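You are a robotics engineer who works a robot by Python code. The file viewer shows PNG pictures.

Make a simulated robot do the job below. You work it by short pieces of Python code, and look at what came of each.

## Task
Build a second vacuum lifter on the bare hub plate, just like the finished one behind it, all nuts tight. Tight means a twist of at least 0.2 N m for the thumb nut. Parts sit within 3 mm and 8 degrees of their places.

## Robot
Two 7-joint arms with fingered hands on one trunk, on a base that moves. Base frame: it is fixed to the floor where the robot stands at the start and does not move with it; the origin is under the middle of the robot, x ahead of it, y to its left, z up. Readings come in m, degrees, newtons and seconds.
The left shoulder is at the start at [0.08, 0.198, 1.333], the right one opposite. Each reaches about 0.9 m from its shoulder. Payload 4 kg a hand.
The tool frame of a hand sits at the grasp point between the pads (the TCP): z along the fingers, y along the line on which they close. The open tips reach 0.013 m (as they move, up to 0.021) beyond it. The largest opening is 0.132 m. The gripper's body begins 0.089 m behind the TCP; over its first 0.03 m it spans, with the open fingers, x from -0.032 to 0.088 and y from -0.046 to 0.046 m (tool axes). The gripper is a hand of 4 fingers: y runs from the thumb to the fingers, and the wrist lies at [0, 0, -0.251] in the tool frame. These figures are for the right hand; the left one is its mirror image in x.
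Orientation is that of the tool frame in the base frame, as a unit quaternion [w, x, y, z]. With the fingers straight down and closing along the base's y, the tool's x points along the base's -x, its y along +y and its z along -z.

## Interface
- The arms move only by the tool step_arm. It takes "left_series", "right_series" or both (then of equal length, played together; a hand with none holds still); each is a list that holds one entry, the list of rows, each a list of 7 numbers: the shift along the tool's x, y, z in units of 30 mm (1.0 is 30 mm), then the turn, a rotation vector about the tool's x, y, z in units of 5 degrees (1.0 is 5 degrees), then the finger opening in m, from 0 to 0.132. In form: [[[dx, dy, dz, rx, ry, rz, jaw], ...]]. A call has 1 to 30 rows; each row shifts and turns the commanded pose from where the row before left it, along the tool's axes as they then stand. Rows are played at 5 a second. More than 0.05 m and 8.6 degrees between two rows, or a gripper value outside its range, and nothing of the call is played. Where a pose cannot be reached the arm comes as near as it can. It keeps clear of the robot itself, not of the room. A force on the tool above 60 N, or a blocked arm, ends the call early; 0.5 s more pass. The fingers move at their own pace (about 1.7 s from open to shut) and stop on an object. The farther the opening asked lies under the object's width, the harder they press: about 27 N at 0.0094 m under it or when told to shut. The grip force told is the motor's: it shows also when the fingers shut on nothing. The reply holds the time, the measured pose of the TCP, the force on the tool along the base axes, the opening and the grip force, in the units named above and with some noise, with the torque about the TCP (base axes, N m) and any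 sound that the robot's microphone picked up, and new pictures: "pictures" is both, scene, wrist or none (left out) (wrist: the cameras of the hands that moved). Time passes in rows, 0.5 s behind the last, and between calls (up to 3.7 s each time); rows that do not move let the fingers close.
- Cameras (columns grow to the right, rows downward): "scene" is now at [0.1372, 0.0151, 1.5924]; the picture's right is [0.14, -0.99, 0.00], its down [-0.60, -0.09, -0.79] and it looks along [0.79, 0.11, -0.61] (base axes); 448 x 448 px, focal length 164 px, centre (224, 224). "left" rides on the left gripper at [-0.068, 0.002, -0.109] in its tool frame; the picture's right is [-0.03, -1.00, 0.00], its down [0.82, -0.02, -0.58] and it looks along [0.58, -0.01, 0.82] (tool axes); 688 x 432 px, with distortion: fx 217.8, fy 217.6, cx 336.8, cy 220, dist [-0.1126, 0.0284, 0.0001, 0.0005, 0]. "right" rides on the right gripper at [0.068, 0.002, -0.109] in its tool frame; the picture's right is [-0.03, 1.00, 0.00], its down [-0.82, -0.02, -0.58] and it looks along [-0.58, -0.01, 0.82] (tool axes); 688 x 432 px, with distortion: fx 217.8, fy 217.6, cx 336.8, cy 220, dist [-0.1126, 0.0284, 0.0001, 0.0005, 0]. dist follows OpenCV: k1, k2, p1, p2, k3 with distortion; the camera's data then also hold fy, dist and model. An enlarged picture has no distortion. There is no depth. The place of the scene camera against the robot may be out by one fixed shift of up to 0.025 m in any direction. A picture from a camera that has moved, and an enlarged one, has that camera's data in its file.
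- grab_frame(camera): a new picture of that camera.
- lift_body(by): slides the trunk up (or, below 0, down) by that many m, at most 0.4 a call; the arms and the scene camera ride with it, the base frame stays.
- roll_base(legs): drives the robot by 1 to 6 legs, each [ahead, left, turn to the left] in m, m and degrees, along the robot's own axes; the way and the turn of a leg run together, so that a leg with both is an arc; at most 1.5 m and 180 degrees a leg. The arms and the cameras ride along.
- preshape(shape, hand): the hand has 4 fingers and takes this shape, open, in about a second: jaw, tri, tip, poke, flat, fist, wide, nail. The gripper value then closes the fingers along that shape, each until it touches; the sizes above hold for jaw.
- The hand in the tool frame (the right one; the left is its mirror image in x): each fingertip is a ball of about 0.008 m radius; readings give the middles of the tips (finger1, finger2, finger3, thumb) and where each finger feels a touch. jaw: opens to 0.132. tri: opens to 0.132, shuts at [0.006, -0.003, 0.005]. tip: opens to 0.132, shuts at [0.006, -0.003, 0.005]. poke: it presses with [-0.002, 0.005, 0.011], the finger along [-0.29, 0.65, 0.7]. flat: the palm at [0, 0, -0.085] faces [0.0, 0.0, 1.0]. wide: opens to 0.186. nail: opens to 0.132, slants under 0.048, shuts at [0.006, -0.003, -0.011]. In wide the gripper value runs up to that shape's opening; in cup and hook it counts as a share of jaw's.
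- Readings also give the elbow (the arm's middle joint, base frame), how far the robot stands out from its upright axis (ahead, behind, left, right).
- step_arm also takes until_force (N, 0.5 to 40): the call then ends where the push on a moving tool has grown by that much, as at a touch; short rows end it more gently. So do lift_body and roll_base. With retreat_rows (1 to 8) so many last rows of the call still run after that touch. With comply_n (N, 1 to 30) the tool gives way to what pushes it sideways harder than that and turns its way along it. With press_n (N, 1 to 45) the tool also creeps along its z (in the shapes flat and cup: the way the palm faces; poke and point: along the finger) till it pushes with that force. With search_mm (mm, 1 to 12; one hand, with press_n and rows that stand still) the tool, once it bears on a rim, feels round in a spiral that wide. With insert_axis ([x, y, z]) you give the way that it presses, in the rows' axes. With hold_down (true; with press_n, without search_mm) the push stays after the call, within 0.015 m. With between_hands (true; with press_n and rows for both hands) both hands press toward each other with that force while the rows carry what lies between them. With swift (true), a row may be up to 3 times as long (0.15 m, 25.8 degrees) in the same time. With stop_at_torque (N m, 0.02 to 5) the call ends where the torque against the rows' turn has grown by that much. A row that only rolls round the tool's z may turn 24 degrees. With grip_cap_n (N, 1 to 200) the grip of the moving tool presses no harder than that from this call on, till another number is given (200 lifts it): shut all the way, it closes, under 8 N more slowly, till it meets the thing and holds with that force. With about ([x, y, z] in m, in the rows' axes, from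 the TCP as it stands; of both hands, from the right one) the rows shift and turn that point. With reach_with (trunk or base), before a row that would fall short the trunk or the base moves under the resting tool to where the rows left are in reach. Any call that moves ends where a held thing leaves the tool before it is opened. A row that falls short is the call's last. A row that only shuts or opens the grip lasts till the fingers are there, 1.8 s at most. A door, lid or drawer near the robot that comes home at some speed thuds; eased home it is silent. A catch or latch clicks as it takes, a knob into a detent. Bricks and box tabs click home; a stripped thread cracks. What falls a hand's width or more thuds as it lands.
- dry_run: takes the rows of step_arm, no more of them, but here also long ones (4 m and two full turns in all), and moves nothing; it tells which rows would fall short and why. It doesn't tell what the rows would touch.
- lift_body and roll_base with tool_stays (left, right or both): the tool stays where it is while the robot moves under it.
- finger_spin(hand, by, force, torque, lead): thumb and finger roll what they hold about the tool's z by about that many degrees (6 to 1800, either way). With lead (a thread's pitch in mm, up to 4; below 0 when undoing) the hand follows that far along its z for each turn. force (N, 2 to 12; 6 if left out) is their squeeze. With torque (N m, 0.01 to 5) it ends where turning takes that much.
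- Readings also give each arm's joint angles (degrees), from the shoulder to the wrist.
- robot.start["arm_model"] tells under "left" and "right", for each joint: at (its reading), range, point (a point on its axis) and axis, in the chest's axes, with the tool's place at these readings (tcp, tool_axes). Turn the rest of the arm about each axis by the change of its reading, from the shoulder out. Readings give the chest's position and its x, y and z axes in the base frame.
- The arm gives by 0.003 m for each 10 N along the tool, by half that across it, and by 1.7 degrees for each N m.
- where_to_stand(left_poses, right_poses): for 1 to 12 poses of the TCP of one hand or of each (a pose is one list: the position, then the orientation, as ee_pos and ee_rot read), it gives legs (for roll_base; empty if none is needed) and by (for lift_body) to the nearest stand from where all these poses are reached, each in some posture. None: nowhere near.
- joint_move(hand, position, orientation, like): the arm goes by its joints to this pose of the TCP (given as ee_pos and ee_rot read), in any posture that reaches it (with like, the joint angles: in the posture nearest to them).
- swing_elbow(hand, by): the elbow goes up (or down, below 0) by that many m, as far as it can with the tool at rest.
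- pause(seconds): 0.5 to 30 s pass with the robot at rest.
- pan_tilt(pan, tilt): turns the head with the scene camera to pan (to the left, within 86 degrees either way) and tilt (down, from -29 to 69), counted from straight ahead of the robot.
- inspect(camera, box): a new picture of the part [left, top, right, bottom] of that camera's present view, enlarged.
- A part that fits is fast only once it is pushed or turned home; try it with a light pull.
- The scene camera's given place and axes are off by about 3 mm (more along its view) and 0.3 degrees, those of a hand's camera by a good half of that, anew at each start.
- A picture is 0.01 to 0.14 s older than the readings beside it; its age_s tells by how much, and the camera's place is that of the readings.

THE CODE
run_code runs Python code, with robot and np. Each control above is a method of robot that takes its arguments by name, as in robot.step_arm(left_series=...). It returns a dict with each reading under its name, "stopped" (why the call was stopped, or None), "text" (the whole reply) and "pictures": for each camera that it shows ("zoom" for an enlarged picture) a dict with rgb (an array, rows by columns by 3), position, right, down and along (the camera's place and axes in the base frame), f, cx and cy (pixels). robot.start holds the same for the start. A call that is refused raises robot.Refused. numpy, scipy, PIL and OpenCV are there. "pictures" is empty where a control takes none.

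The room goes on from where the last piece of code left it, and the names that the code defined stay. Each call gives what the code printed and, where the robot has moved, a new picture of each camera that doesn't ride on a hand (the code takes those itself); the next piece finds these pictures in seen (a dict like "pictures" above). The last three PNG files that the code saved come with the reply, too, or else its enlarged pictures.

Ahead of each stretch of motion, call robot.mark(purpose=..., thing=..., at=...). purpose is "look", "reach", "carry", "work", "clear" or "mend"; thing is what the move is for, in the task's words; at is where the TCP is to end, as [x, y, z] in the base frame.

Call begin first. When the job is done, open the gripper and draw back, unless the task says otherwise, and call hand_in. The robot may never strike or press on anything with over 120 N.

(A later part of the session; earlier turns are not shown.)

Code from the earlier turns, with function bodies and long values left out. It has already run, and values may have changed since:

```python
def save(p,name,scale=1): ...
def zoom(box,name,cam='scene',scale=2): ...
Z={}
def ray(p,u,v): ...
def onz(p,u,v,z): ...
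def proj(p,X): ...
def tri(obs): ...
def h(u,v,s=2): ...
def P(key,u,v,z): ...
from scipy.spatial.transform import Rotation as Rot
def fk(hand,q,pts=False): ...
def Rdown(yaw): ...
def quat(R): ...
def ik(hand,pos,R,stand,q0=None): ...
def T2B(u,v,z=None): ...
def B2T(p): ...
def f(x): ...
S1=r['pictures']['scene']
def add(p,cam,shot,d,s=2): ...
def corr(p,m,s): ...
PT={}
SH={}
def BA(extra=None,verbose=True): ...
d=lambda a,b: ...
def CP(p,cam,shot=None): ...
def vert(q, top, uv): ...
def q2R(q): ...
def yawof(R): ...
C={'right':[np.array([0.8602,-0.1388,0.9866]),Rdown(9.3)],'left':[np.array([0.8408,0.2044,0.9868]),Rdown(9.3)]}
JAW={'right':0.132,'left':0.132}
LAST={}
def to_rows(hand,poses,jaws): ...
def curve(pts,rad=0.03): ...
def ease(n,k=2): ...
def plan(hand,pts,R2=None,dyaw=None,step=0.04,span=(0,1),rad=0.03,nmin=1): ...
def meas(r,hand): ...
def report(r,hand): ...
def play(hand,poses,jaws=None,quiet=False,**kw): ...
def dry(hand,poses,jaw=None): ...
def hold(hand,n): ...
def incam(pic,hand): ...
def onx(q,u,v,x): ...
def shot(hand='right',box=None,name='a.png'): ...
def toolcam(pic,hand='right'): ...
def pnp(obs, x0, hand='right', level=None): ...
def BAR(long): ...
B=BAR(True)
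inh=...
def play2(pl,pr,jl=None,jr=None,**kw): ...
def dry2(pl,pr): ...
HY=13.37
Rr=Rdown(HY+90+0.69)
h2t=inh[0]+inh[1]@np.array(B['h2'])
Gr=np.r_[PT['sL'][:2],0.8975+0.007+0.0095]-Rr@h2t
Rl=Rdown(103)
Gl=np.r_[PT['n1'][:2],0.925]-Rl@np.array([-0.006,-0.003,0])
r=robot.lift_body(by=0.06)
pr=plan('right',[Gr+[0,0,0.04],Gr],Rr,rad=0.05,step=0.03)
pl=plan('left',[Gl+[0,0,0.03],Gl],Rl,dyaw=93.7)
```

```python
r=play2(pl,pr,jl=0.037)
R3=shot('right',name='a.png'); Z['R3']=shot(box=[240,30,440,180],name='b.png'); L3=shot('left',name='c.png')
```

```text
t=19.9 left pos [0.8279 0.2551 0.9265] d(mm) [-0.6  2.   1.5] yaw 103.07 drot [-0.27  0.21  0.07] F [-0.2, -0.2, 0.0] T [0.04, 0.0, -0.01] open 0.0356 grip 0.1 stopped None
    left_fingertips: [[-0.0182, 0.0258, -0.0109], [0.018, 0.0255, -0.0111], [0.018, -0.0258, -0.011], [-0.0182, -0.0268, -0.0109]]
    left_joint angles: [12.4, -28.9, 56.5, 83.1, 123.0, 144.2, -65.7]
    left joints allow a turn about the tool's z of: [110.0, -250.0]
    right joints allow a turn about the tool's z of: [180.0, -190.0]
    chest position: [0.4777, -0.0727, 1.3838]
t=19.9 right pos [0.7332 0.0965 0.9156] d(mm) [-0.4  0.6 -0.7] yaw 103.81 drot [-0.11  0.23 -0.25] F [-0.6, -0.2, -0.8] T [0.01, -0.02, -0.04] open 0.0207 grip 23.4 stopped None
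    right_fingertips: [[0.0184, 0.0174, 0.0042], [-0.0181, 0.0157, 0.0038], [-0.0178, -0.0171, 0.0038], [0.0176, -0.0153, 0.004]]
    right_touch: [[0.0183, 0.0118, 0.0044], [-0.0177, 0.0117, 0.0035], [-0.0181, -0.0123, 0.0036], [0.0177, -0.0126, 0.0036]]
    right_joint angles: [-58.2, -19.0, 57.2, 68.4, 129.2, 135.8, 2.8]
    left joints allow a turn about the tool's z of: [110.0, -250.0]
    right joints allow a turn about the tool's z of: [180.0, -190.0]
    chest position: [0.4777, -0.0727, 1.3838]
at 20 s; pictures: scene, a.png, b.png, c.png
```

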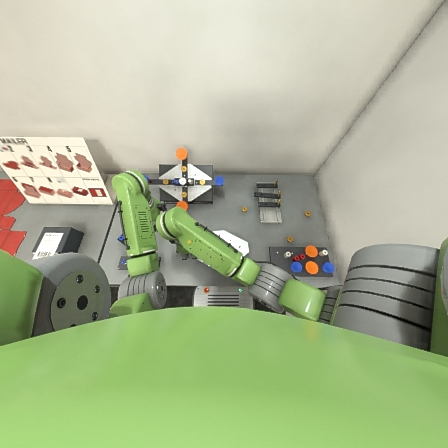

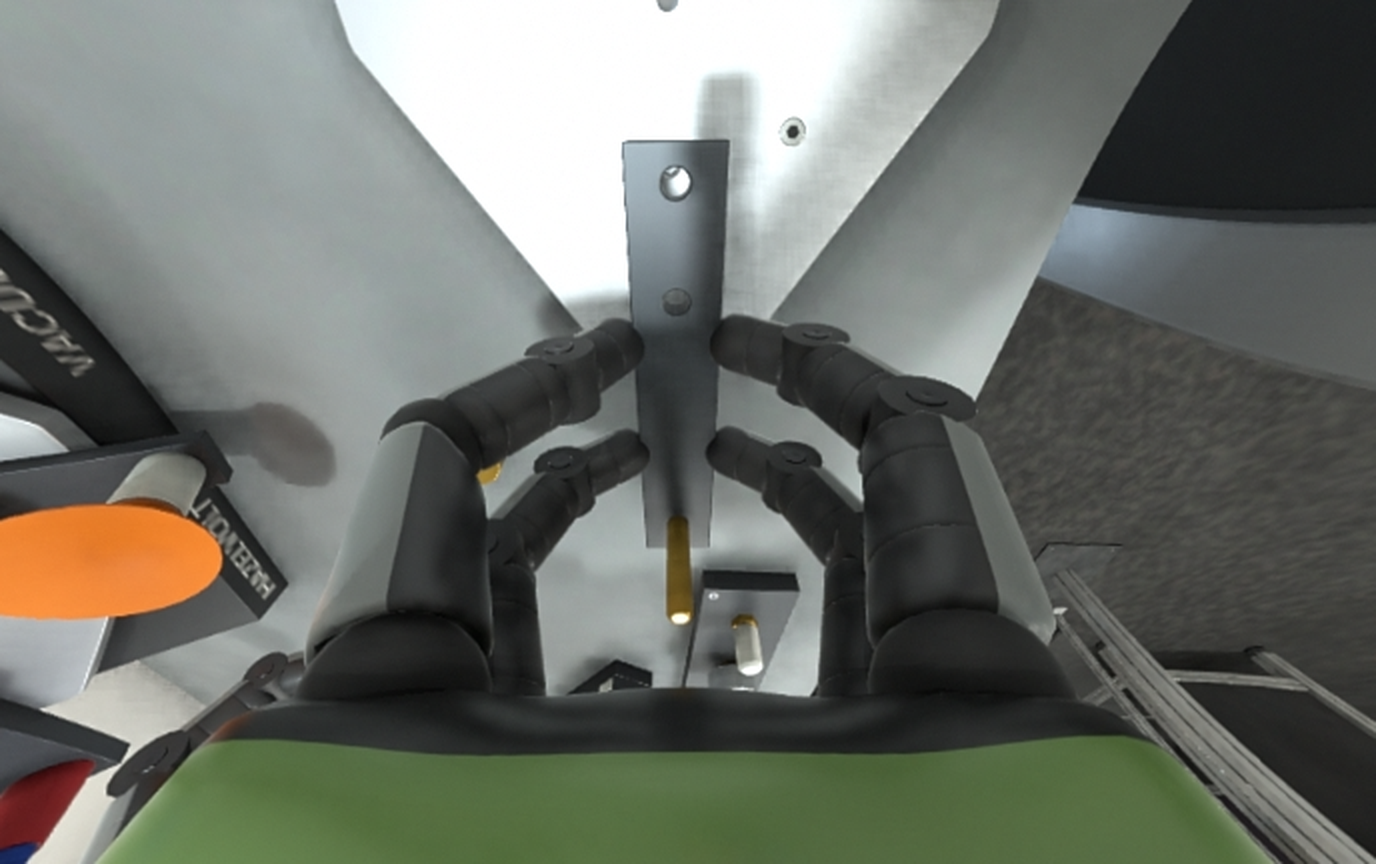

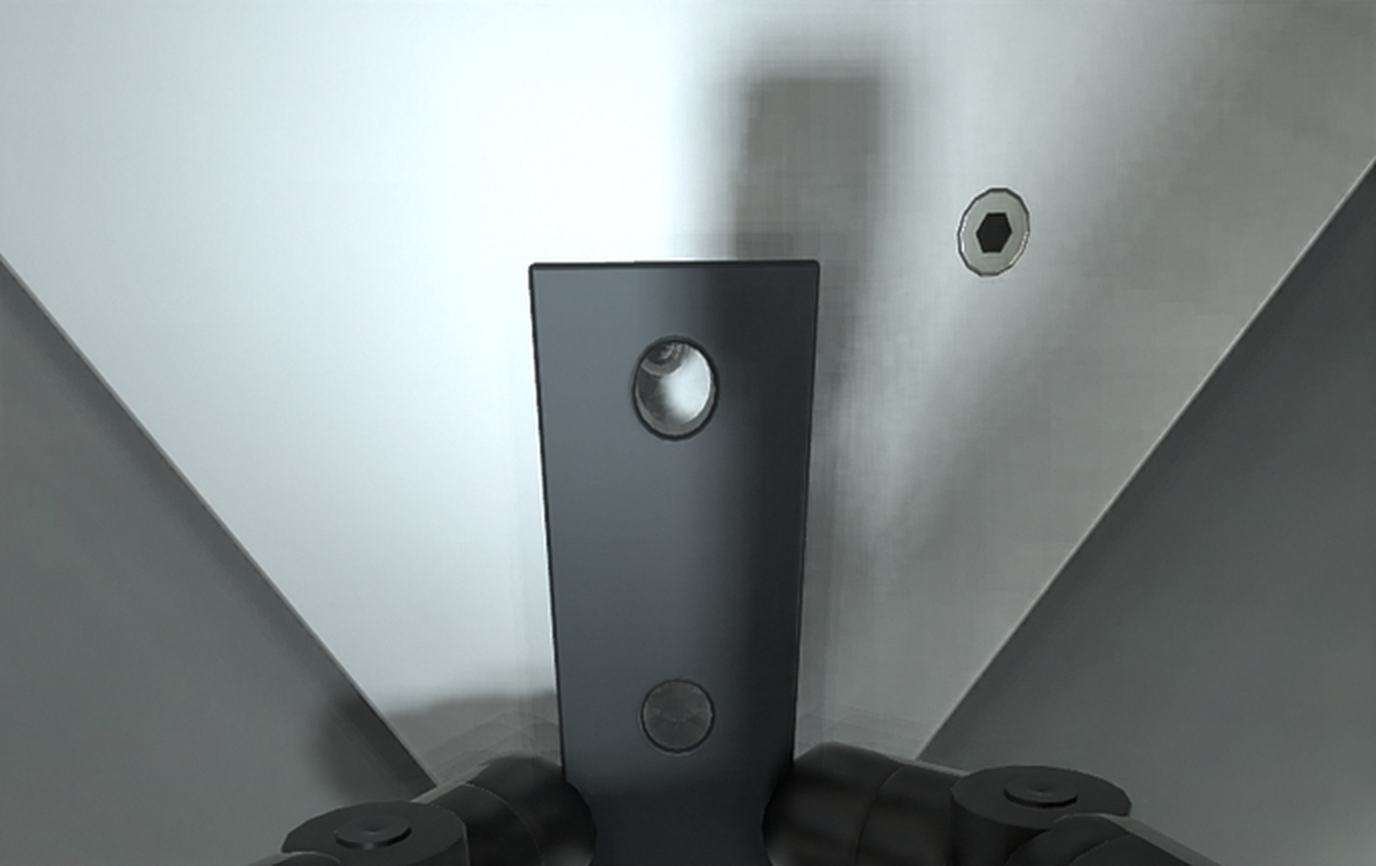

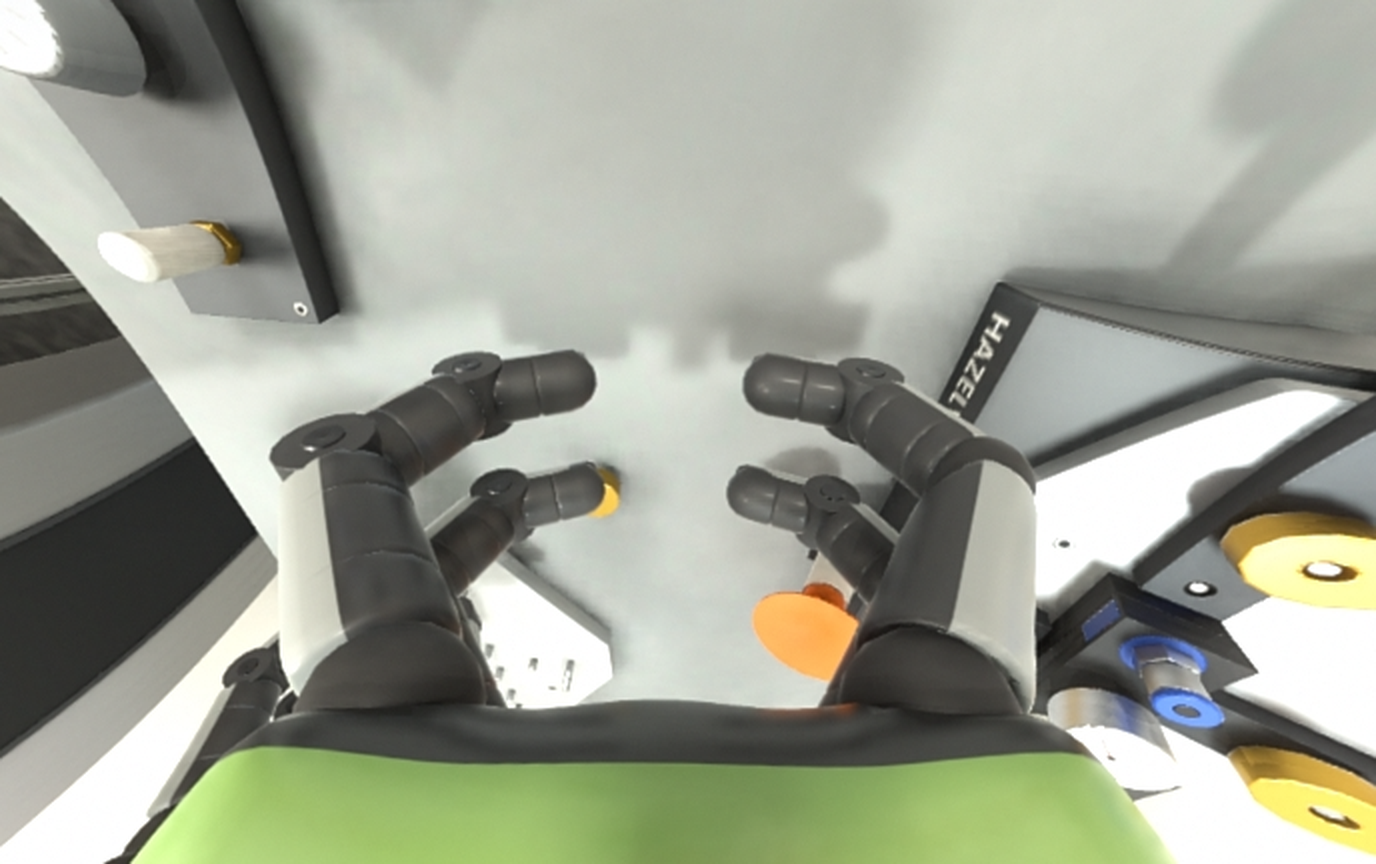

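```python
print({k:v for k,v in L3.items() if k!='rgb'})
print('n1 pred in L3',proj(L3,PT['n1'])*2,'in R3',proj(R3,PT['n1'])*2)
print('L3 gold on table',onz(L3,*h(595,492),0.875),'R3 gold',onz(R3,*h(482,466),0.875))
print('S1',onz(CP(S1,'scene','S1'),*h(321,442),0.875))
print('sil',onz(L3,*h(128,255),0.914))
Z['L3']=shot('left',box=[220,180,380,360],name='a.png')
Z['R3n']=shot('right',box=[200,200,300,265],name='b.png')
Z['S3']=zoom([110,160,230,280],'c.png')
```

```text
{'position': array([0.8092, 0.3213, 1.0359]), 'right': array([ 0.9681,  0.2505, -0.0053]), 'down': array([ 0.207 , -0.7877,  0.5803]), 'along': array([ 0.1412, -0.5629, -0.8144]), 'f': 217.8, 'cx': 336.8, 'cy': 220.0, 'fy': 217.6, 'dist': array([-0.1126,  0.0284,  0.0001,  0.0005,  0.    ]), 'model': 'radial', 'age_s': 0.127}
n1 pred in L3 [[687.9822 336.0648]] in R3 [[450.8285 582.5014]]
L3 gold on table [0.8068 0.1695 0.875 ] R3 gold [0.8072 0.1654 0.875 ]
S1 [0.8304 0.2595 0.875 ]
sil [0.6604 0.2608 0.914 ]
at 20 s; pictures: a.png, b.png, c.png
```

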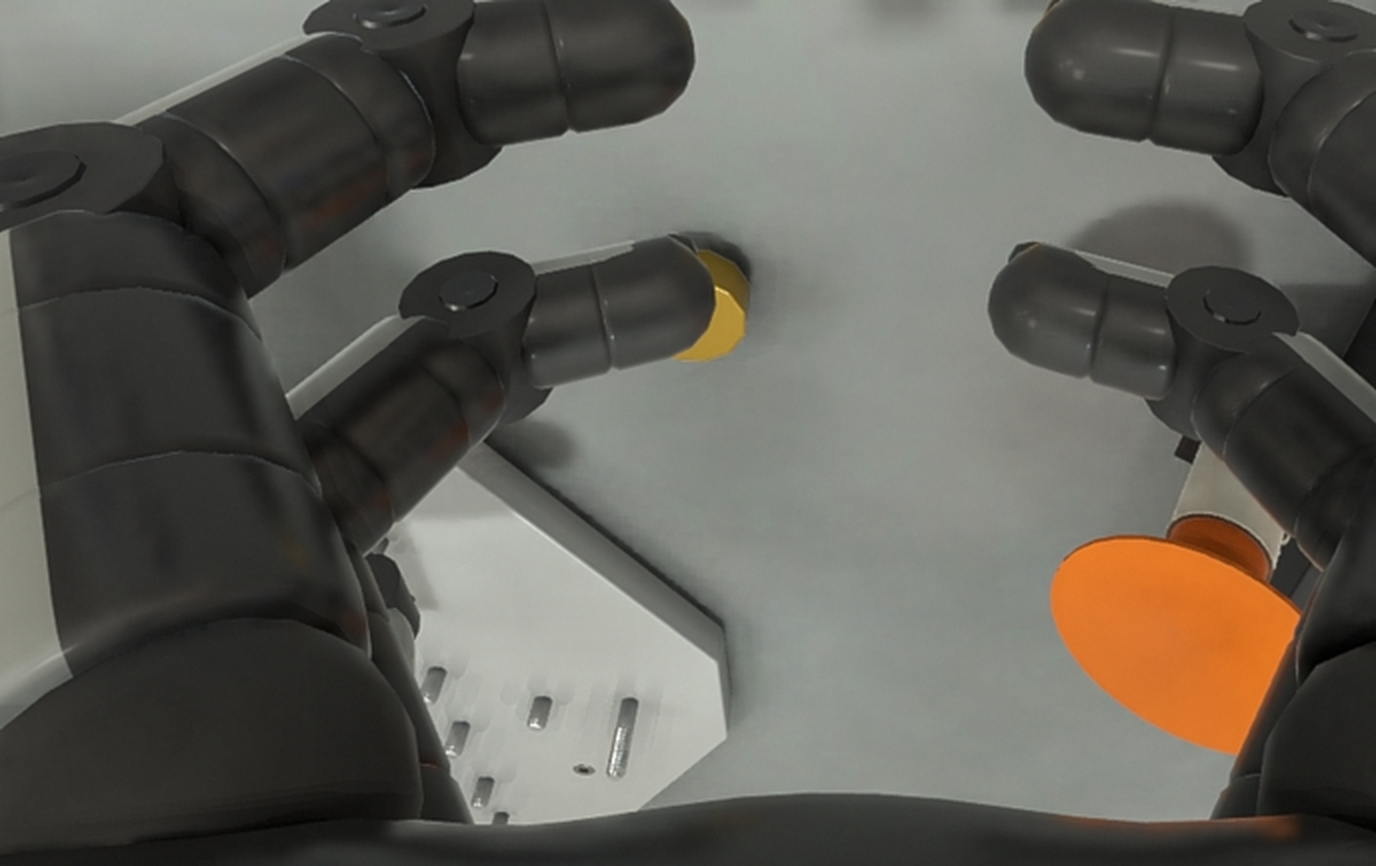

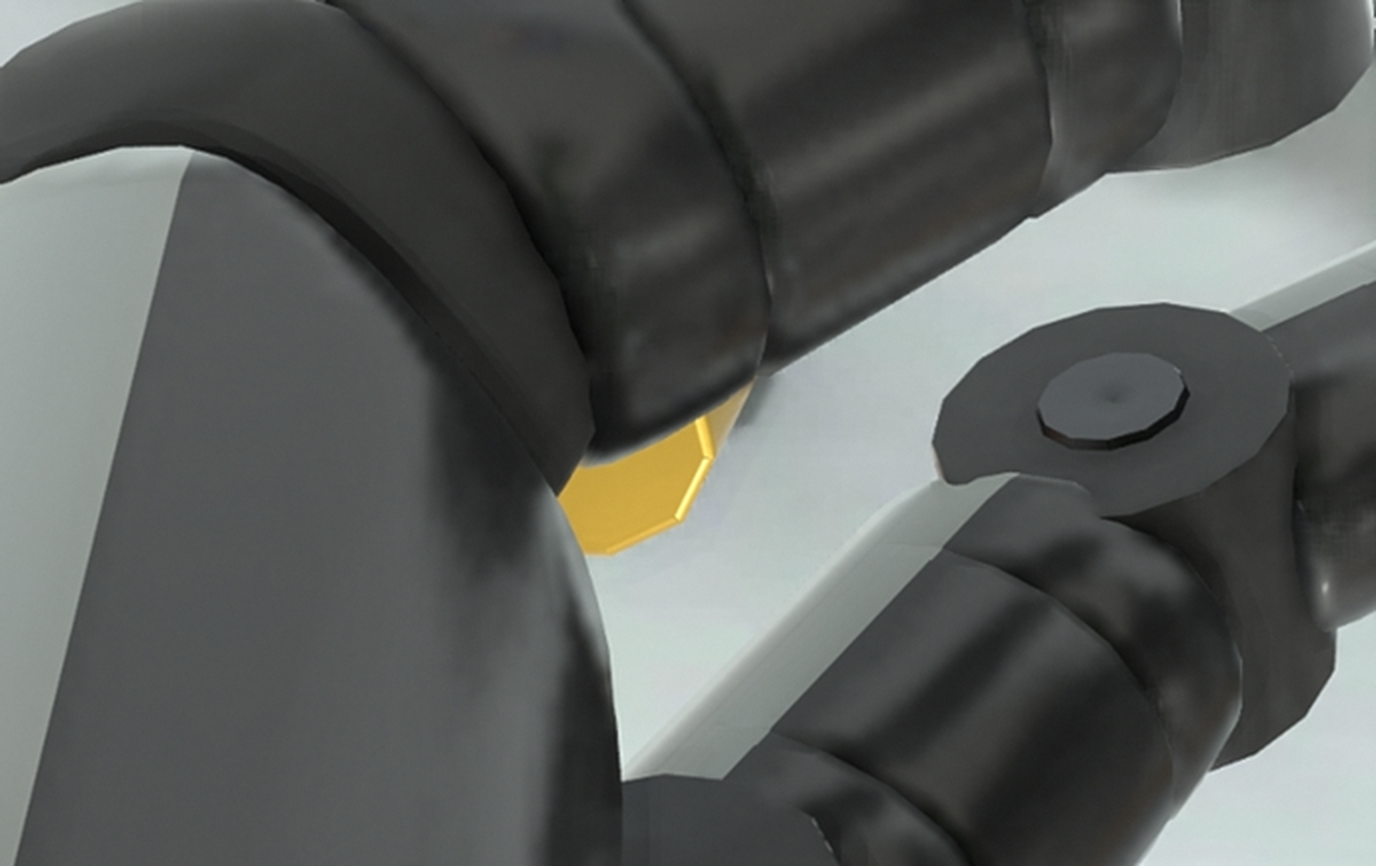

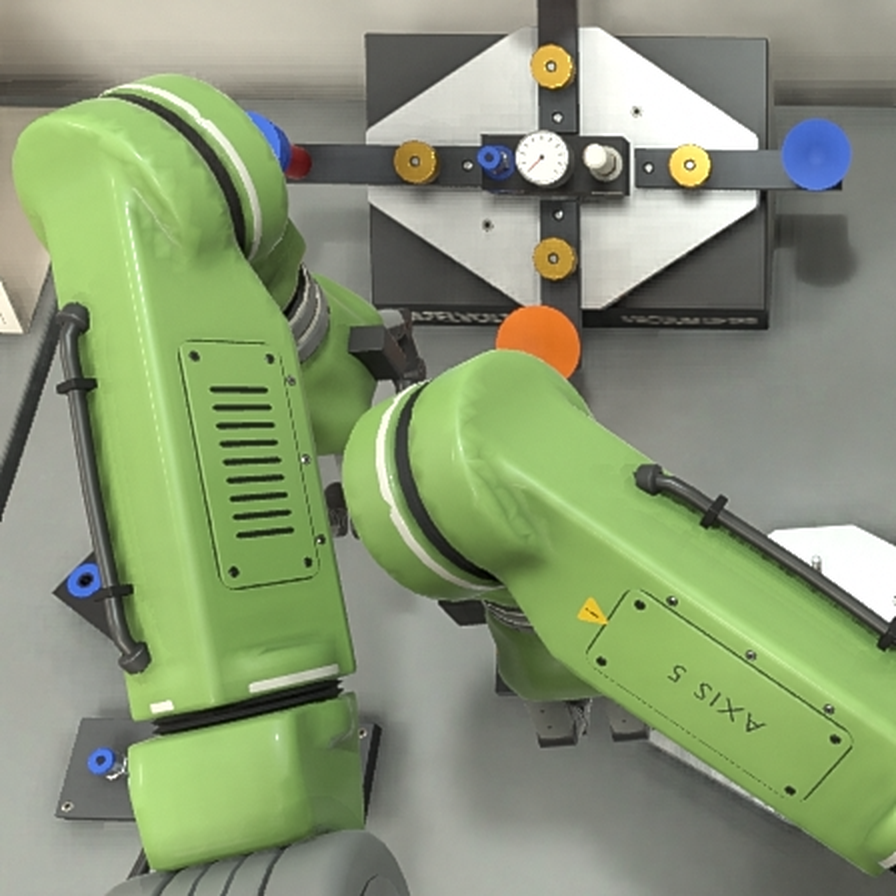

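```python
Z['R3h']=shot(box=[305,60,375,104],name='a.png')
Z['R3t']=shot(box=[160,0,510,120],name='b.png')
Z['R3d']=shot(box=[240,200,440,325],name='c.png')
```

```text
at 20 s; pictures: a.png, b.png, c.png
```

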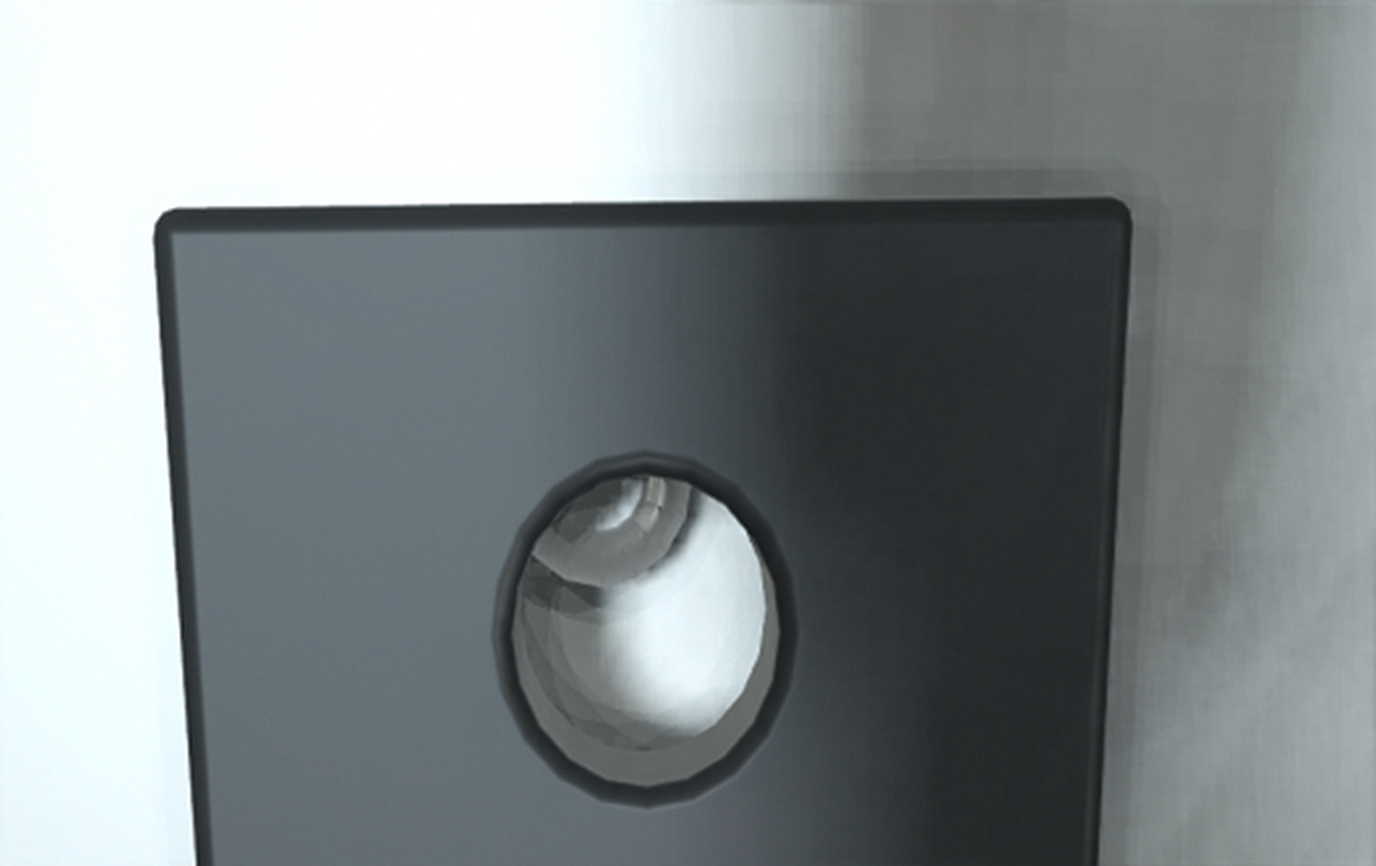

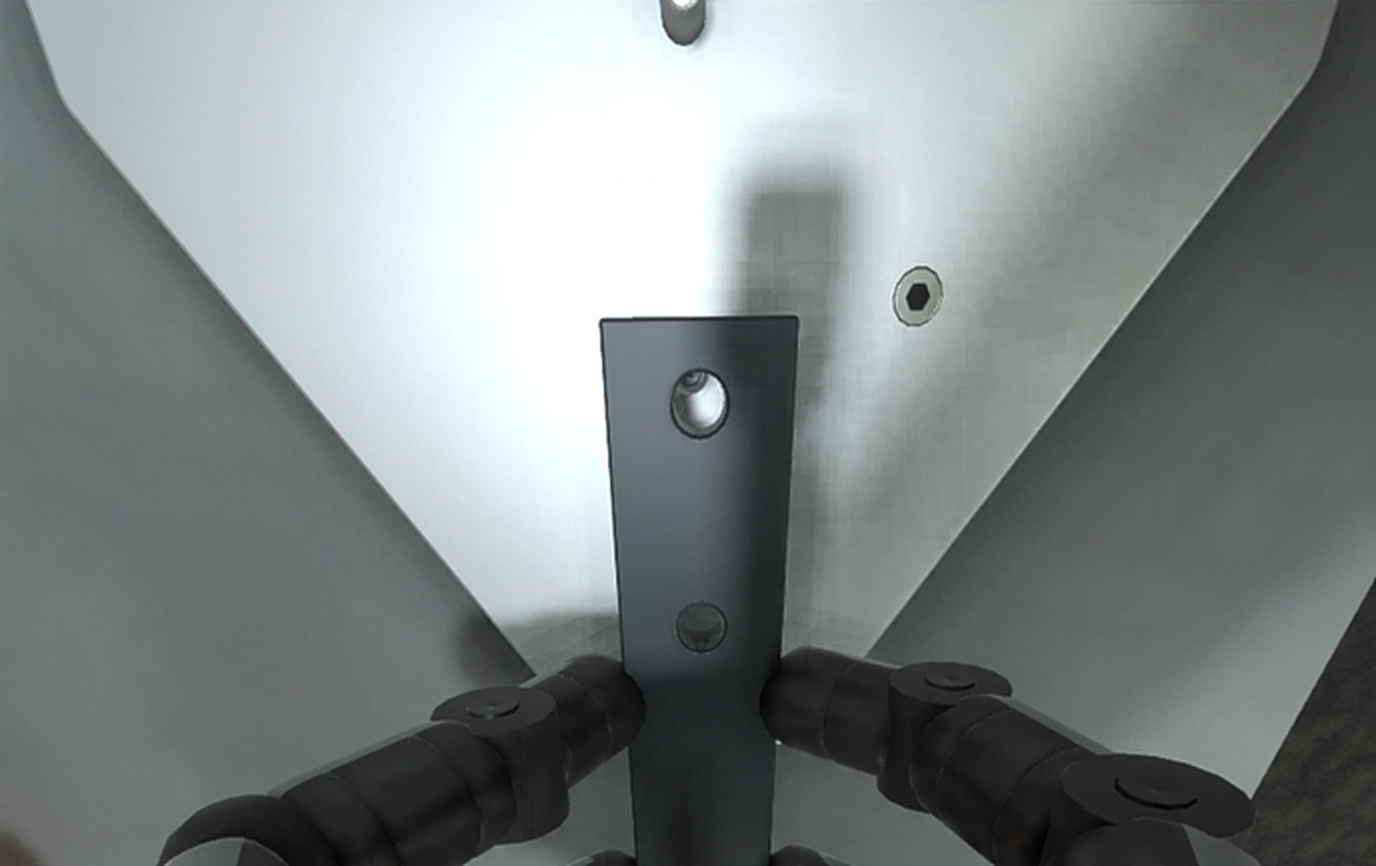

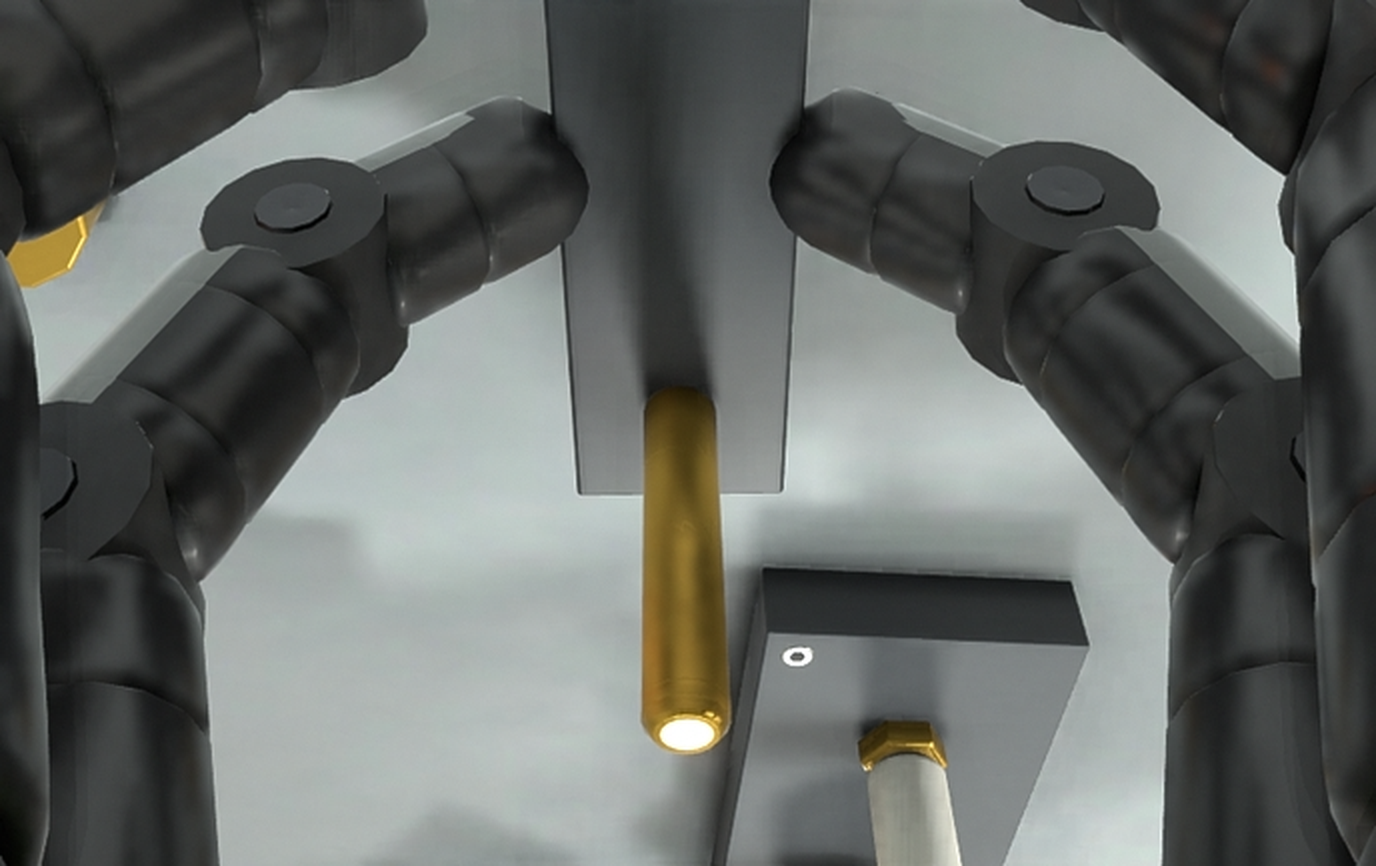

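```python
add(Z['hub1'],'scene','S1',dict(kBL=(359,203),kBR=(489,193),kRB=(790,346),kRF=(806,463),kFR=(531,684),kFL=(386,694),kLF=(77,516),kLB=(79,398)))
add(Z['R1hub'],'right','R1',dict(kBR=(364,804),kBL=(578,786),kLB=(1260,376)))
add(Z['r2'],'right','R0',dict(kFL=(853,269),kFR=(568,312),kRF=(93,574)))
add(Z['hub'],'scene','S0',dict(kFL=(433,594),kFR=(539,584),kRF=(720,448),kRB=(695,378),kBR=(462,297),kBL=(366,304),kLB=(177,421),kLF=(183,488)))
add(Z['R3t'],'right','R3',dict(kBL=(66,103),kFL=(1312,77),scrF=(918,296)))
add(Z['R3h'],'right','R3',dict(pL=(600,475)))
add(Z['L3'],'left','L3',dict(sB=(617,771),pB=(537,724),scrB=(583,770),kBL=(721,662),kBR=(726,739),cL=(431,696),cR=(455,752),pR=(481,803)))
s=BA()
HC=np.mean([PT[k] for k in('sL','sR','pL','pR','cL','cR','sF','sB','pF','pB')],0); HC[2]=(PT['scrF'][2]+PT['scrB'][2])/2
v=PT['sL']-PT['sR']; HY=np.degrees(np.arctan2(-v[0],v[1])); RH=Rot.from_euler('z',HY,degrees=True).as_matrix(); print(HC,HY)
for k in PT:
    if k[0] in 'spck': print(k,(RH.T@(PT[k]-HC)*1000).round(2))
print({k:(v*1000).round(1) for k,v in SH.items()})
```

```text
resid S0 a4c2 [ 1.6 -0.4]
scene [  0.5   1.6   0.3  -0.8  -1.7   2.9   0.2  -9.3 -17.9]
right [-0.2  1.1  1.7 -0.  -1.6 -0.2]
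left [ 1.9 -0.3 -0.7  1.2  1.3 -4.1]
[ 0.7608 -0.0183  0.8751] 13.236736062993709
cL [ 0.08 17.02  9.03]
cR [  0.02 -17.13   9.18]
pB [29.93 -0.08  8.02]
pF [-30.02  -0.14   8.13]
pL [-0.04 56.71  8.18]
pR [  0.12 -56.92   7.92]
sB [57.93  0.2  21.69]
sF [-58.31  -0.21  22.54]
sL [ 0.15 85.54 21.48]
sR [  0.15 -84.98  22.34]
scrB [ 35.95 -48.16   0.38]
scrF [-36.11  47.52  -0.38]
kBL [87.47 24.   -0.35]
kBR [ 86.86 -24.05   0.22]
kFL [-87.51  23.35  -0.95]
kFR [-87.78 -24.15  -0.08]
kLB [ 21.42 124.4   -1.47]
kLF [-21.08 124.31  -0.19]
kRB [  19.89 -123.62    3.49]
kRF [ -20.86 -124.31   -0.36]
{'R0': array([ 0.2,  0.3, -0.4, -0.2,  0.4, -0.8]), 'R1': array([-0.1, -0.5, -0.5, -1. , -0.1, -0.4]), 'S0': array([ 0. , -0.1, -0.1, -0.6,  0.4,  0.9]), 'S1': array([-0. ,  0. ,  0.1,  0.4, -0.4, -1.2]), 'R2': array([ 0.3, -0. ,  0.1,  0.5,  0.1, -1. ]), 'L3': array([0.2, 0.1, 0. , 0.2, 0.3, 0.9]), 'R3': array([-0.6,  0.2,  0.9, -0.2,  0.7,  2.2])}
at 20 s; pictures: none, as the robot has not moved
```

```python
HM=dict(cL=(0,17,9.1),cR=(0,-17,9.1),pL=(0,57,8.1),pR=(0,-57,8.1),sL=(0,85,22),sR=(0,-85,22),pB=(30,0,8.1),pF=(-30,0,8.1),sB=(58,0,22),sF=(-58,0,22),scrB=(36,-48,0),scrF=(-36,48,0),
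 kBL=(87.4,24,0),kBR=(87.4,-24,0),kFL=(-87.4,24,0),kFR=(-87.4,-24,0),kLB=(21,124.3,0),kLF=(-21,124.3,0),kRB=(21,-124.3,0),kRF=(-21,-124.3,0))
HM={k:np.array(v)/1000 for k,v in HM.items()}
ex=(PT['a4t']-PT['a4h1'])*[1,1,0]; ex/=np.linalg.norm(ex); Rb=np.stack([ex,np.cross([0,0,1],ex),[0,0,1]],1)
q=CP(Z['R2a'],'right','R2')
for n,X in [(k,PT[k]) for k in('a4h2','a4t','a4c1','a4c2')]+[('c3',onz(q,*h(645,155),PT['a4h1'][2])),('c4',onz(q,*h(885,148),PT['a4h1'][2]))]: print(n,(Rb.T@(X-PT['a4h1'])*1000).round(2))
print('short',d('a1h1','a1t'),d('a3h1','a3t'),d('a2h1','a2t'))
def BAR(long):
    L=0.108 if long else 0.083
    return {k:np.array(v) for k,v in dict(h1=(0,0,0),h2=(0.028,0,0),t=(L,0,0.038),iL=(-0.009,0.012,-0.0005),iR=(-0.009,-0.012,-0.0005),oL=(L+0.014,0.012,-0.0005),oR=(L+0.014,-0.012,-0.0005)).items()}
B=BAR(True)
bo=[(Z['R3h'],B['h1'],645,630),(Z['R3'],B['h2'],677,716),(Z['R3h'],B['iR'],153,209),(Z['R3h'],B['iL'],1132,196),(Z['R3d'],B['t'],686,733),(Z['R3d'],B['oR'],578,494),(Z['R3d'],B['oL'],783,492)]
bar=pnp(bo,[0.06,0,0.003,0])
ho=[(Z['R3t'],HM['kBL'],66,103),(Z['R3t'],HM['kFL'],1312,77),(Z['R3t'],HM['scrF'],918,296),(Z['R3h'],HM['pL'],600,475),(Z['R3t'],np.array([0,0.020,0]),684,45)]
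hub=pnp(ho,[0.117,0,0.04,-90],level=0.003)
def relbar(bar,hub,s_,p_):
    o,R=bar; O,Rh=hub; out={}
    for hn,pn in (('h2',s_),('h1',p_)):
        X=Rh.T@(o+R@(B[hn]+[0,0,-0.009])-O); out[hn]=X; print(hn,'bottom minus',pn,'top (hub frame, mm)',((X-HM[pn])*1000).round(2))
    print('bar axes in hub frame',(Rh.T@R).round(4).T)
    return out
e=relbar(bar,hub,'sL','pL')
```

```text
a4h2 [27.95 -0.02  0.15]
a4t [108.18   0.    38.53]
a4c1 [121.7  -11.82  -0.23]
a4c2 [122.09  11.63  -0.54]
c3 [ -8.83 -11.76   0.  ]
c4 [-8.73 11.71  0.  ]
short 83.05 83.07 107.75
pnp [58.61  2.14  4.16] yaw,tilt [-0.81  0.41 -0.76] rms 1.27
pnp [117.97   1.29  42.56] yaw,tilt [-90.54   0.13   0.01] rms 0.66
h2 bottom minus sL top (hub frame, mm) [-1.14  2.47  7.78]
h1 bottom minus pL top (hub frame, mm) [-1.28  2.47 21.31]
bar axes in hub frame [[ 0.0047  0.9999  0.0135]
 [-1.      0.0047 -0.0047]
 [-0.0048 -0.0134  0.9999]]
at 20 s; pictures: none, as the robot has not moved
```

```python
c=C['right'][0]; dxy=RH@np.array([0.0012,-0.00235,0])
ps=plan('right',[c+dxy+[0,0,-0.003],c+dxy+[0,0,-0.031]],step=0.004,rad=0.002)
r=play('right',ps,until_force=7)
Z['i4']=shot(box=[240,30,440,180],name='a.png')
```

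```text
t=22.3 right pos [0.7355 0.0951 0.895 ] d(mm) [0.2 1.2 9.7] yaw 103.97 drot [-0.25  0.05 -0.09] F [-0.6, 2.2, 1.6] T [-0.03, -0.02, 0.03] open 0.0213 grip 23.7 stopped stopped in row 9 (right hand): the force on the tool changed by as much as was asked; the commanded pose now lies on the row's line, as far along as the tool got
    right_fingertips: [[0.0184, 0.0174, 0.0042], [-0.0181, 0.0157, 0.0038], [-0.0178, -0.0171, 0.0038], [0.0176, -0.0153, 0.004]]
    right_touch: [[0.0172, 0.0111, 0.004], [-0.0179, 0.0121, 0.0044], [-0.0185, -0.0123, 0.0043], [0.018, -0.0119, 0.0038]]
    right_joint angles: [-58.0, -18.2, 53.5, 69.1, 132.0, 131.7, 5.3]
    right joints allow a turn about the tool's z of: [180.0, -190.0]
    chest position: [0.4775, -0.0723, 1.3838]
    stopped in row 9 (right hand): the force on the tool changed by as much as was asked; the commanded pose now lies on the row's line, as far along as the tool got
at 22 s; pictures: scene, a.png
```

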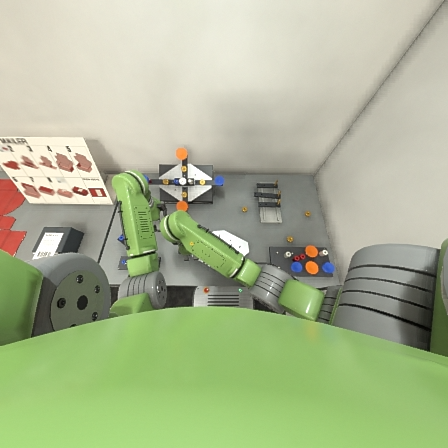

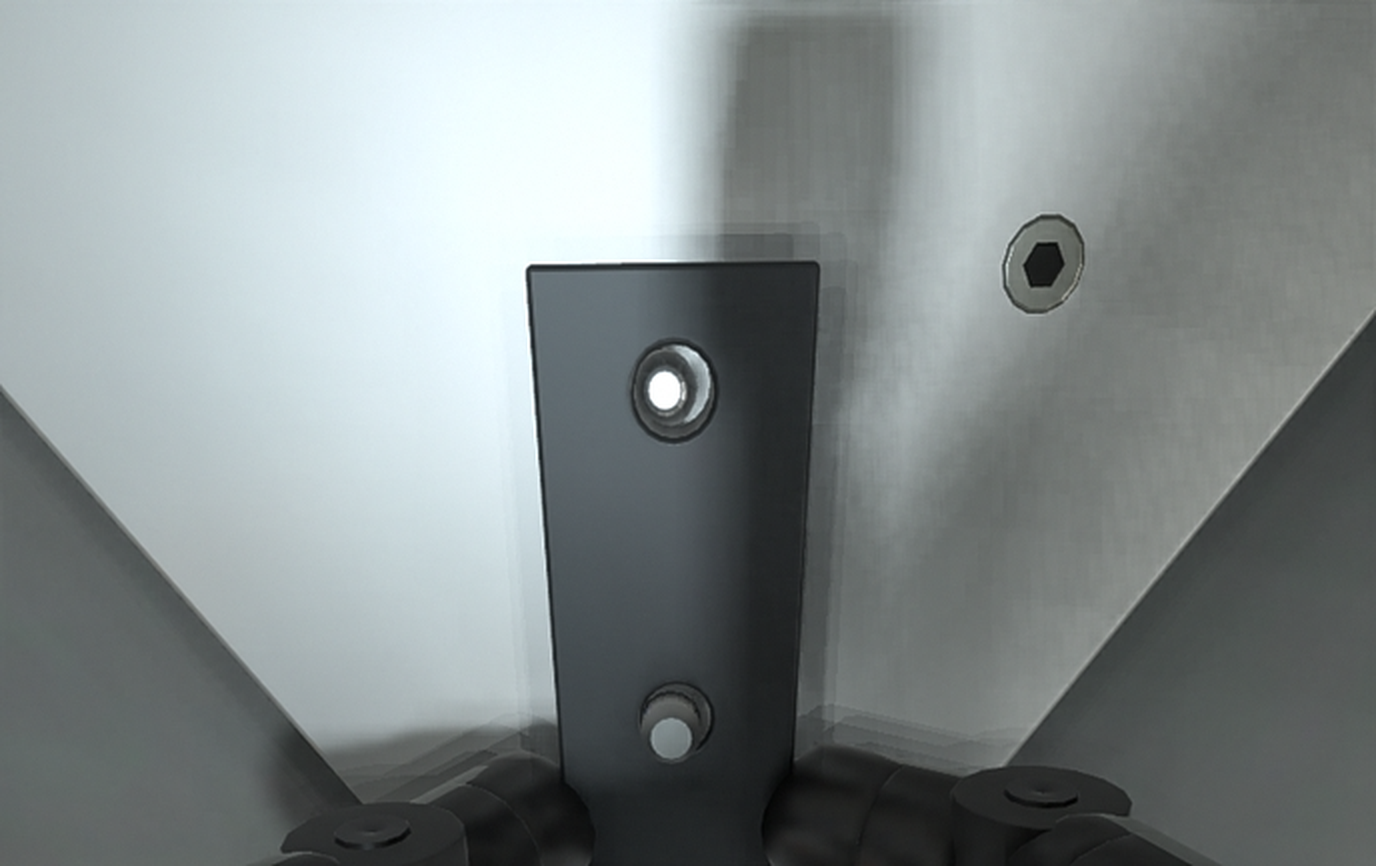

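```python
C['right'][0][2]=0.8948
c=C['right'][0]; dxy=RH@np.array([0.00075,0.0003,0])
ps=[(c+dxy,C['right'][1])]+[(c+dxy+[0,0,-z],C['right'][1]) for z in (0.001,0.003,0.005,0.007,0.009,0.0105)]
r=play('right',ps,until_force=8)
Z['i4']=shot(box=[240,30,440,180],name='a.png')
```

```text
t=23.9 right pos [0.7356 0.0947 0.8958] d(mm) [-0.4  0.3 11.5] yaw 103.81 drot [-0.25  0.05 -0.25] F [-1.2, 1.1, 2.1] T [-0.04, 0.03, -0.01] open 0.0217 grip 24.0 stopped stopped in row 6 (right hand): the force on the tool changed by as much as was asked; the commanded pose now lies on the row's line, as far along as the tool got
    right_fingertips: [[0.0184, 0.0174, 0.0042], [-0.0181, 0.0157, 0.0038], [-0.0178, -0.0171, 0.0038], [0.0176, -0.0153, 0.004]]
    right_touch: [[0.0191, 0.012, 0.0036], [-0.0179, 0.0117, 0.0041], [-0.019, -0.0116, 0.0044], [0.0187, -0.0119, 0.0039]]
    right_joint angles: [-57.9, -17.8, 53.3, 68.7, 131.9, 131.7, 5.2]
    right joints allow a turn about the tool's z of: [180.0, -190.0]
    chest position: [0.4773, -0.0728, 1.3838]
    stopped in row 6 (right hand): the force on the tool changed by as much as was asked; the commanded pose now lies on the row's line, as far along as the tool got
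at 24 s; pictures: scene, a.png
```

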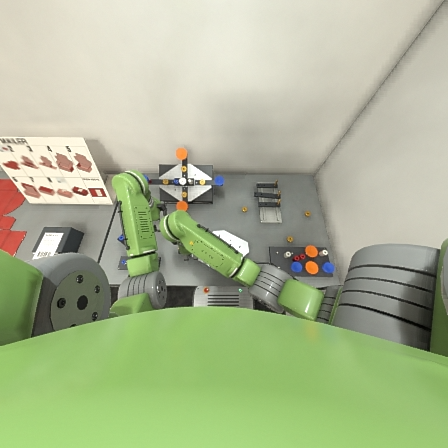

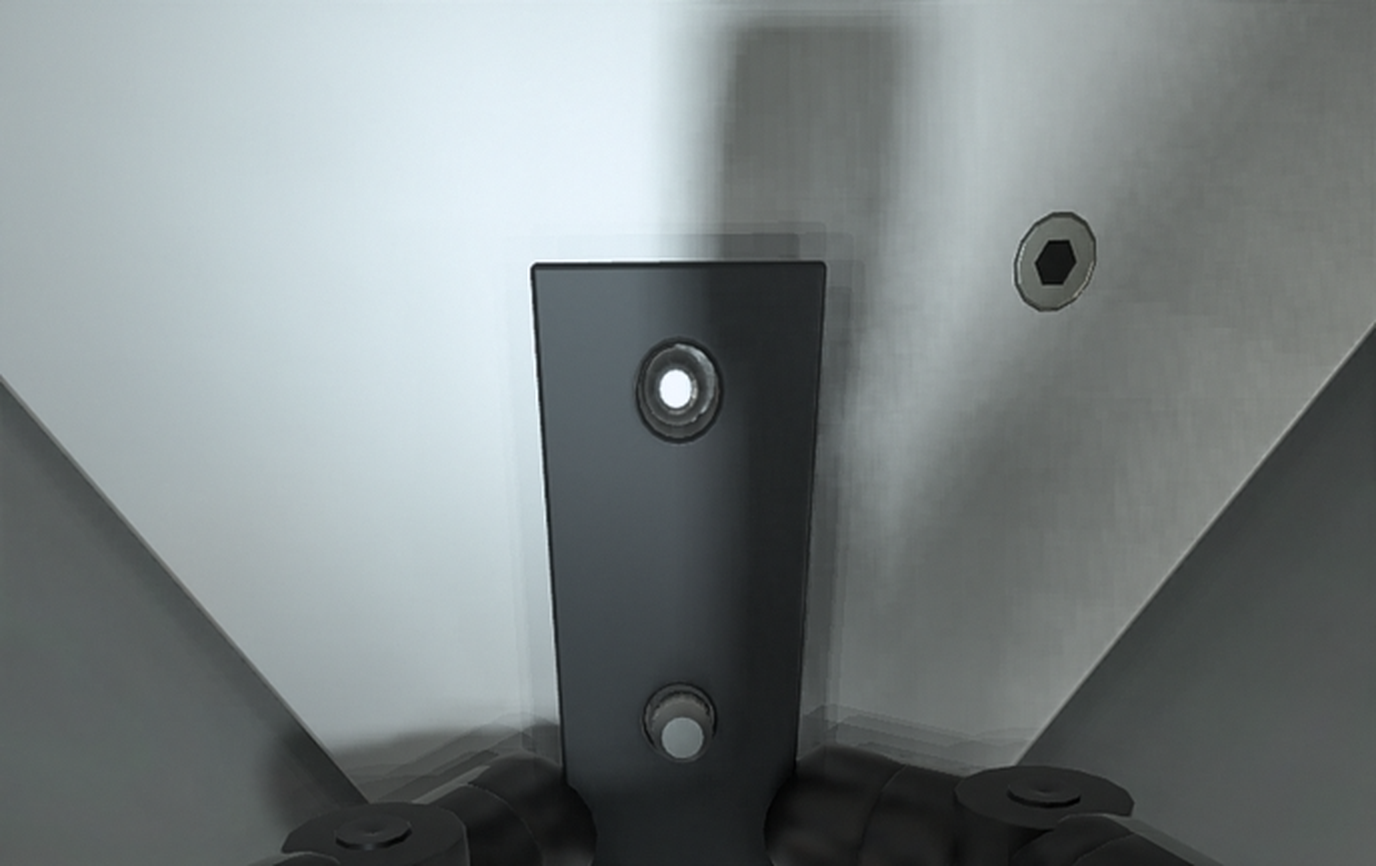

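```python
Z['i4a']=shot(box=[305,68,375,112],name='a.png')
Z['i4b']=shot(box=[305,128,375,172],name='b.png')
Z['i4c']=shot(box=[160,0,510,120],name='c.png')
print(LAST['r']['text'])
```

```text
t: 23.9
left_ee_pos: [0.8278, 0.2551, 0.9267]
left_ee_rot: [0.004, 0.782, -0.623, 0.0]
left_ft_force: [0.2, 0.1, 0.2]
left_ft_torque: [0.01, 0.01, -0.02]
left_opening: 0.0356
left_grasp_force: 0.0
left_shape: nail
left_fingertips: [[-0.0182, 0.0258, -0.0109], [0.018, 0.0255, -0.0111], [0.018, -0.0258, -0.011], [-0.0182, -0.0268, -0.0109]]
left_joint angles: [12.4, -28.9, 56.5, 83.1, 123.0, 144.2, -65.7]
left_elbow: [0.5486, 0.148, 1.1039]
right_ee_pos: [0.7356, 0.0947, 0.8958]
right_ee_rot: [0.002, 0.787, -0.617, 0.001]
right_ft_force: [-1.2, 1.1, 2.1]
right_ft_torque: [-0.04, 0.03, -0.01]
right_opening: 0.0217
right_grasp_force: 24.0
right_shape: jaw
right_fingertips: [[0.0184, 0.0174, 0.0042], [-0.0181, 0.0157, 0.0038], [-0.0178, -0.0171, 0.0038], [0.0176, -0.0153, 0.004]]
right_touch: [[0.0191, 0.012, 0.0036], [-0.0179, 0.0117, 0.0041], [-0.019, -0.0116, 0.0044], [0.0187, -0.0119, 0.0039]]
right_joint angles: [-57.9, -17.8, 53.3, 68.7, 131.9, 131.7, 5.2]
right_elbow: [0.6169, -0.1879, 1.1081]
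right joints allow a turn about the tool's z of: [180.0, -190.0]
trunk travel left (down, up): [-0.793, 0.047]
robot x, y, heading: [0.4744, -0.0753, 9.4]
stands out: [0.476, 0.275, 0.363, 0.326]
chest position: [0.4773, -0.0728, 1.3838]
chest axes: [[0.987, 0.1609, -0.001], [-0.1609, 0.987, -0.0009], [0.0008, 0.0011, 1.0]]
head pan, tilt: [0.0, 66.0]
stopped in row 6 (right hand): the force on the tool changed by as much as was asked; the commanded pose now lies on the row's line, as far along as the tool got
at 24 s; pictures: a.png, b.png, c.png
```

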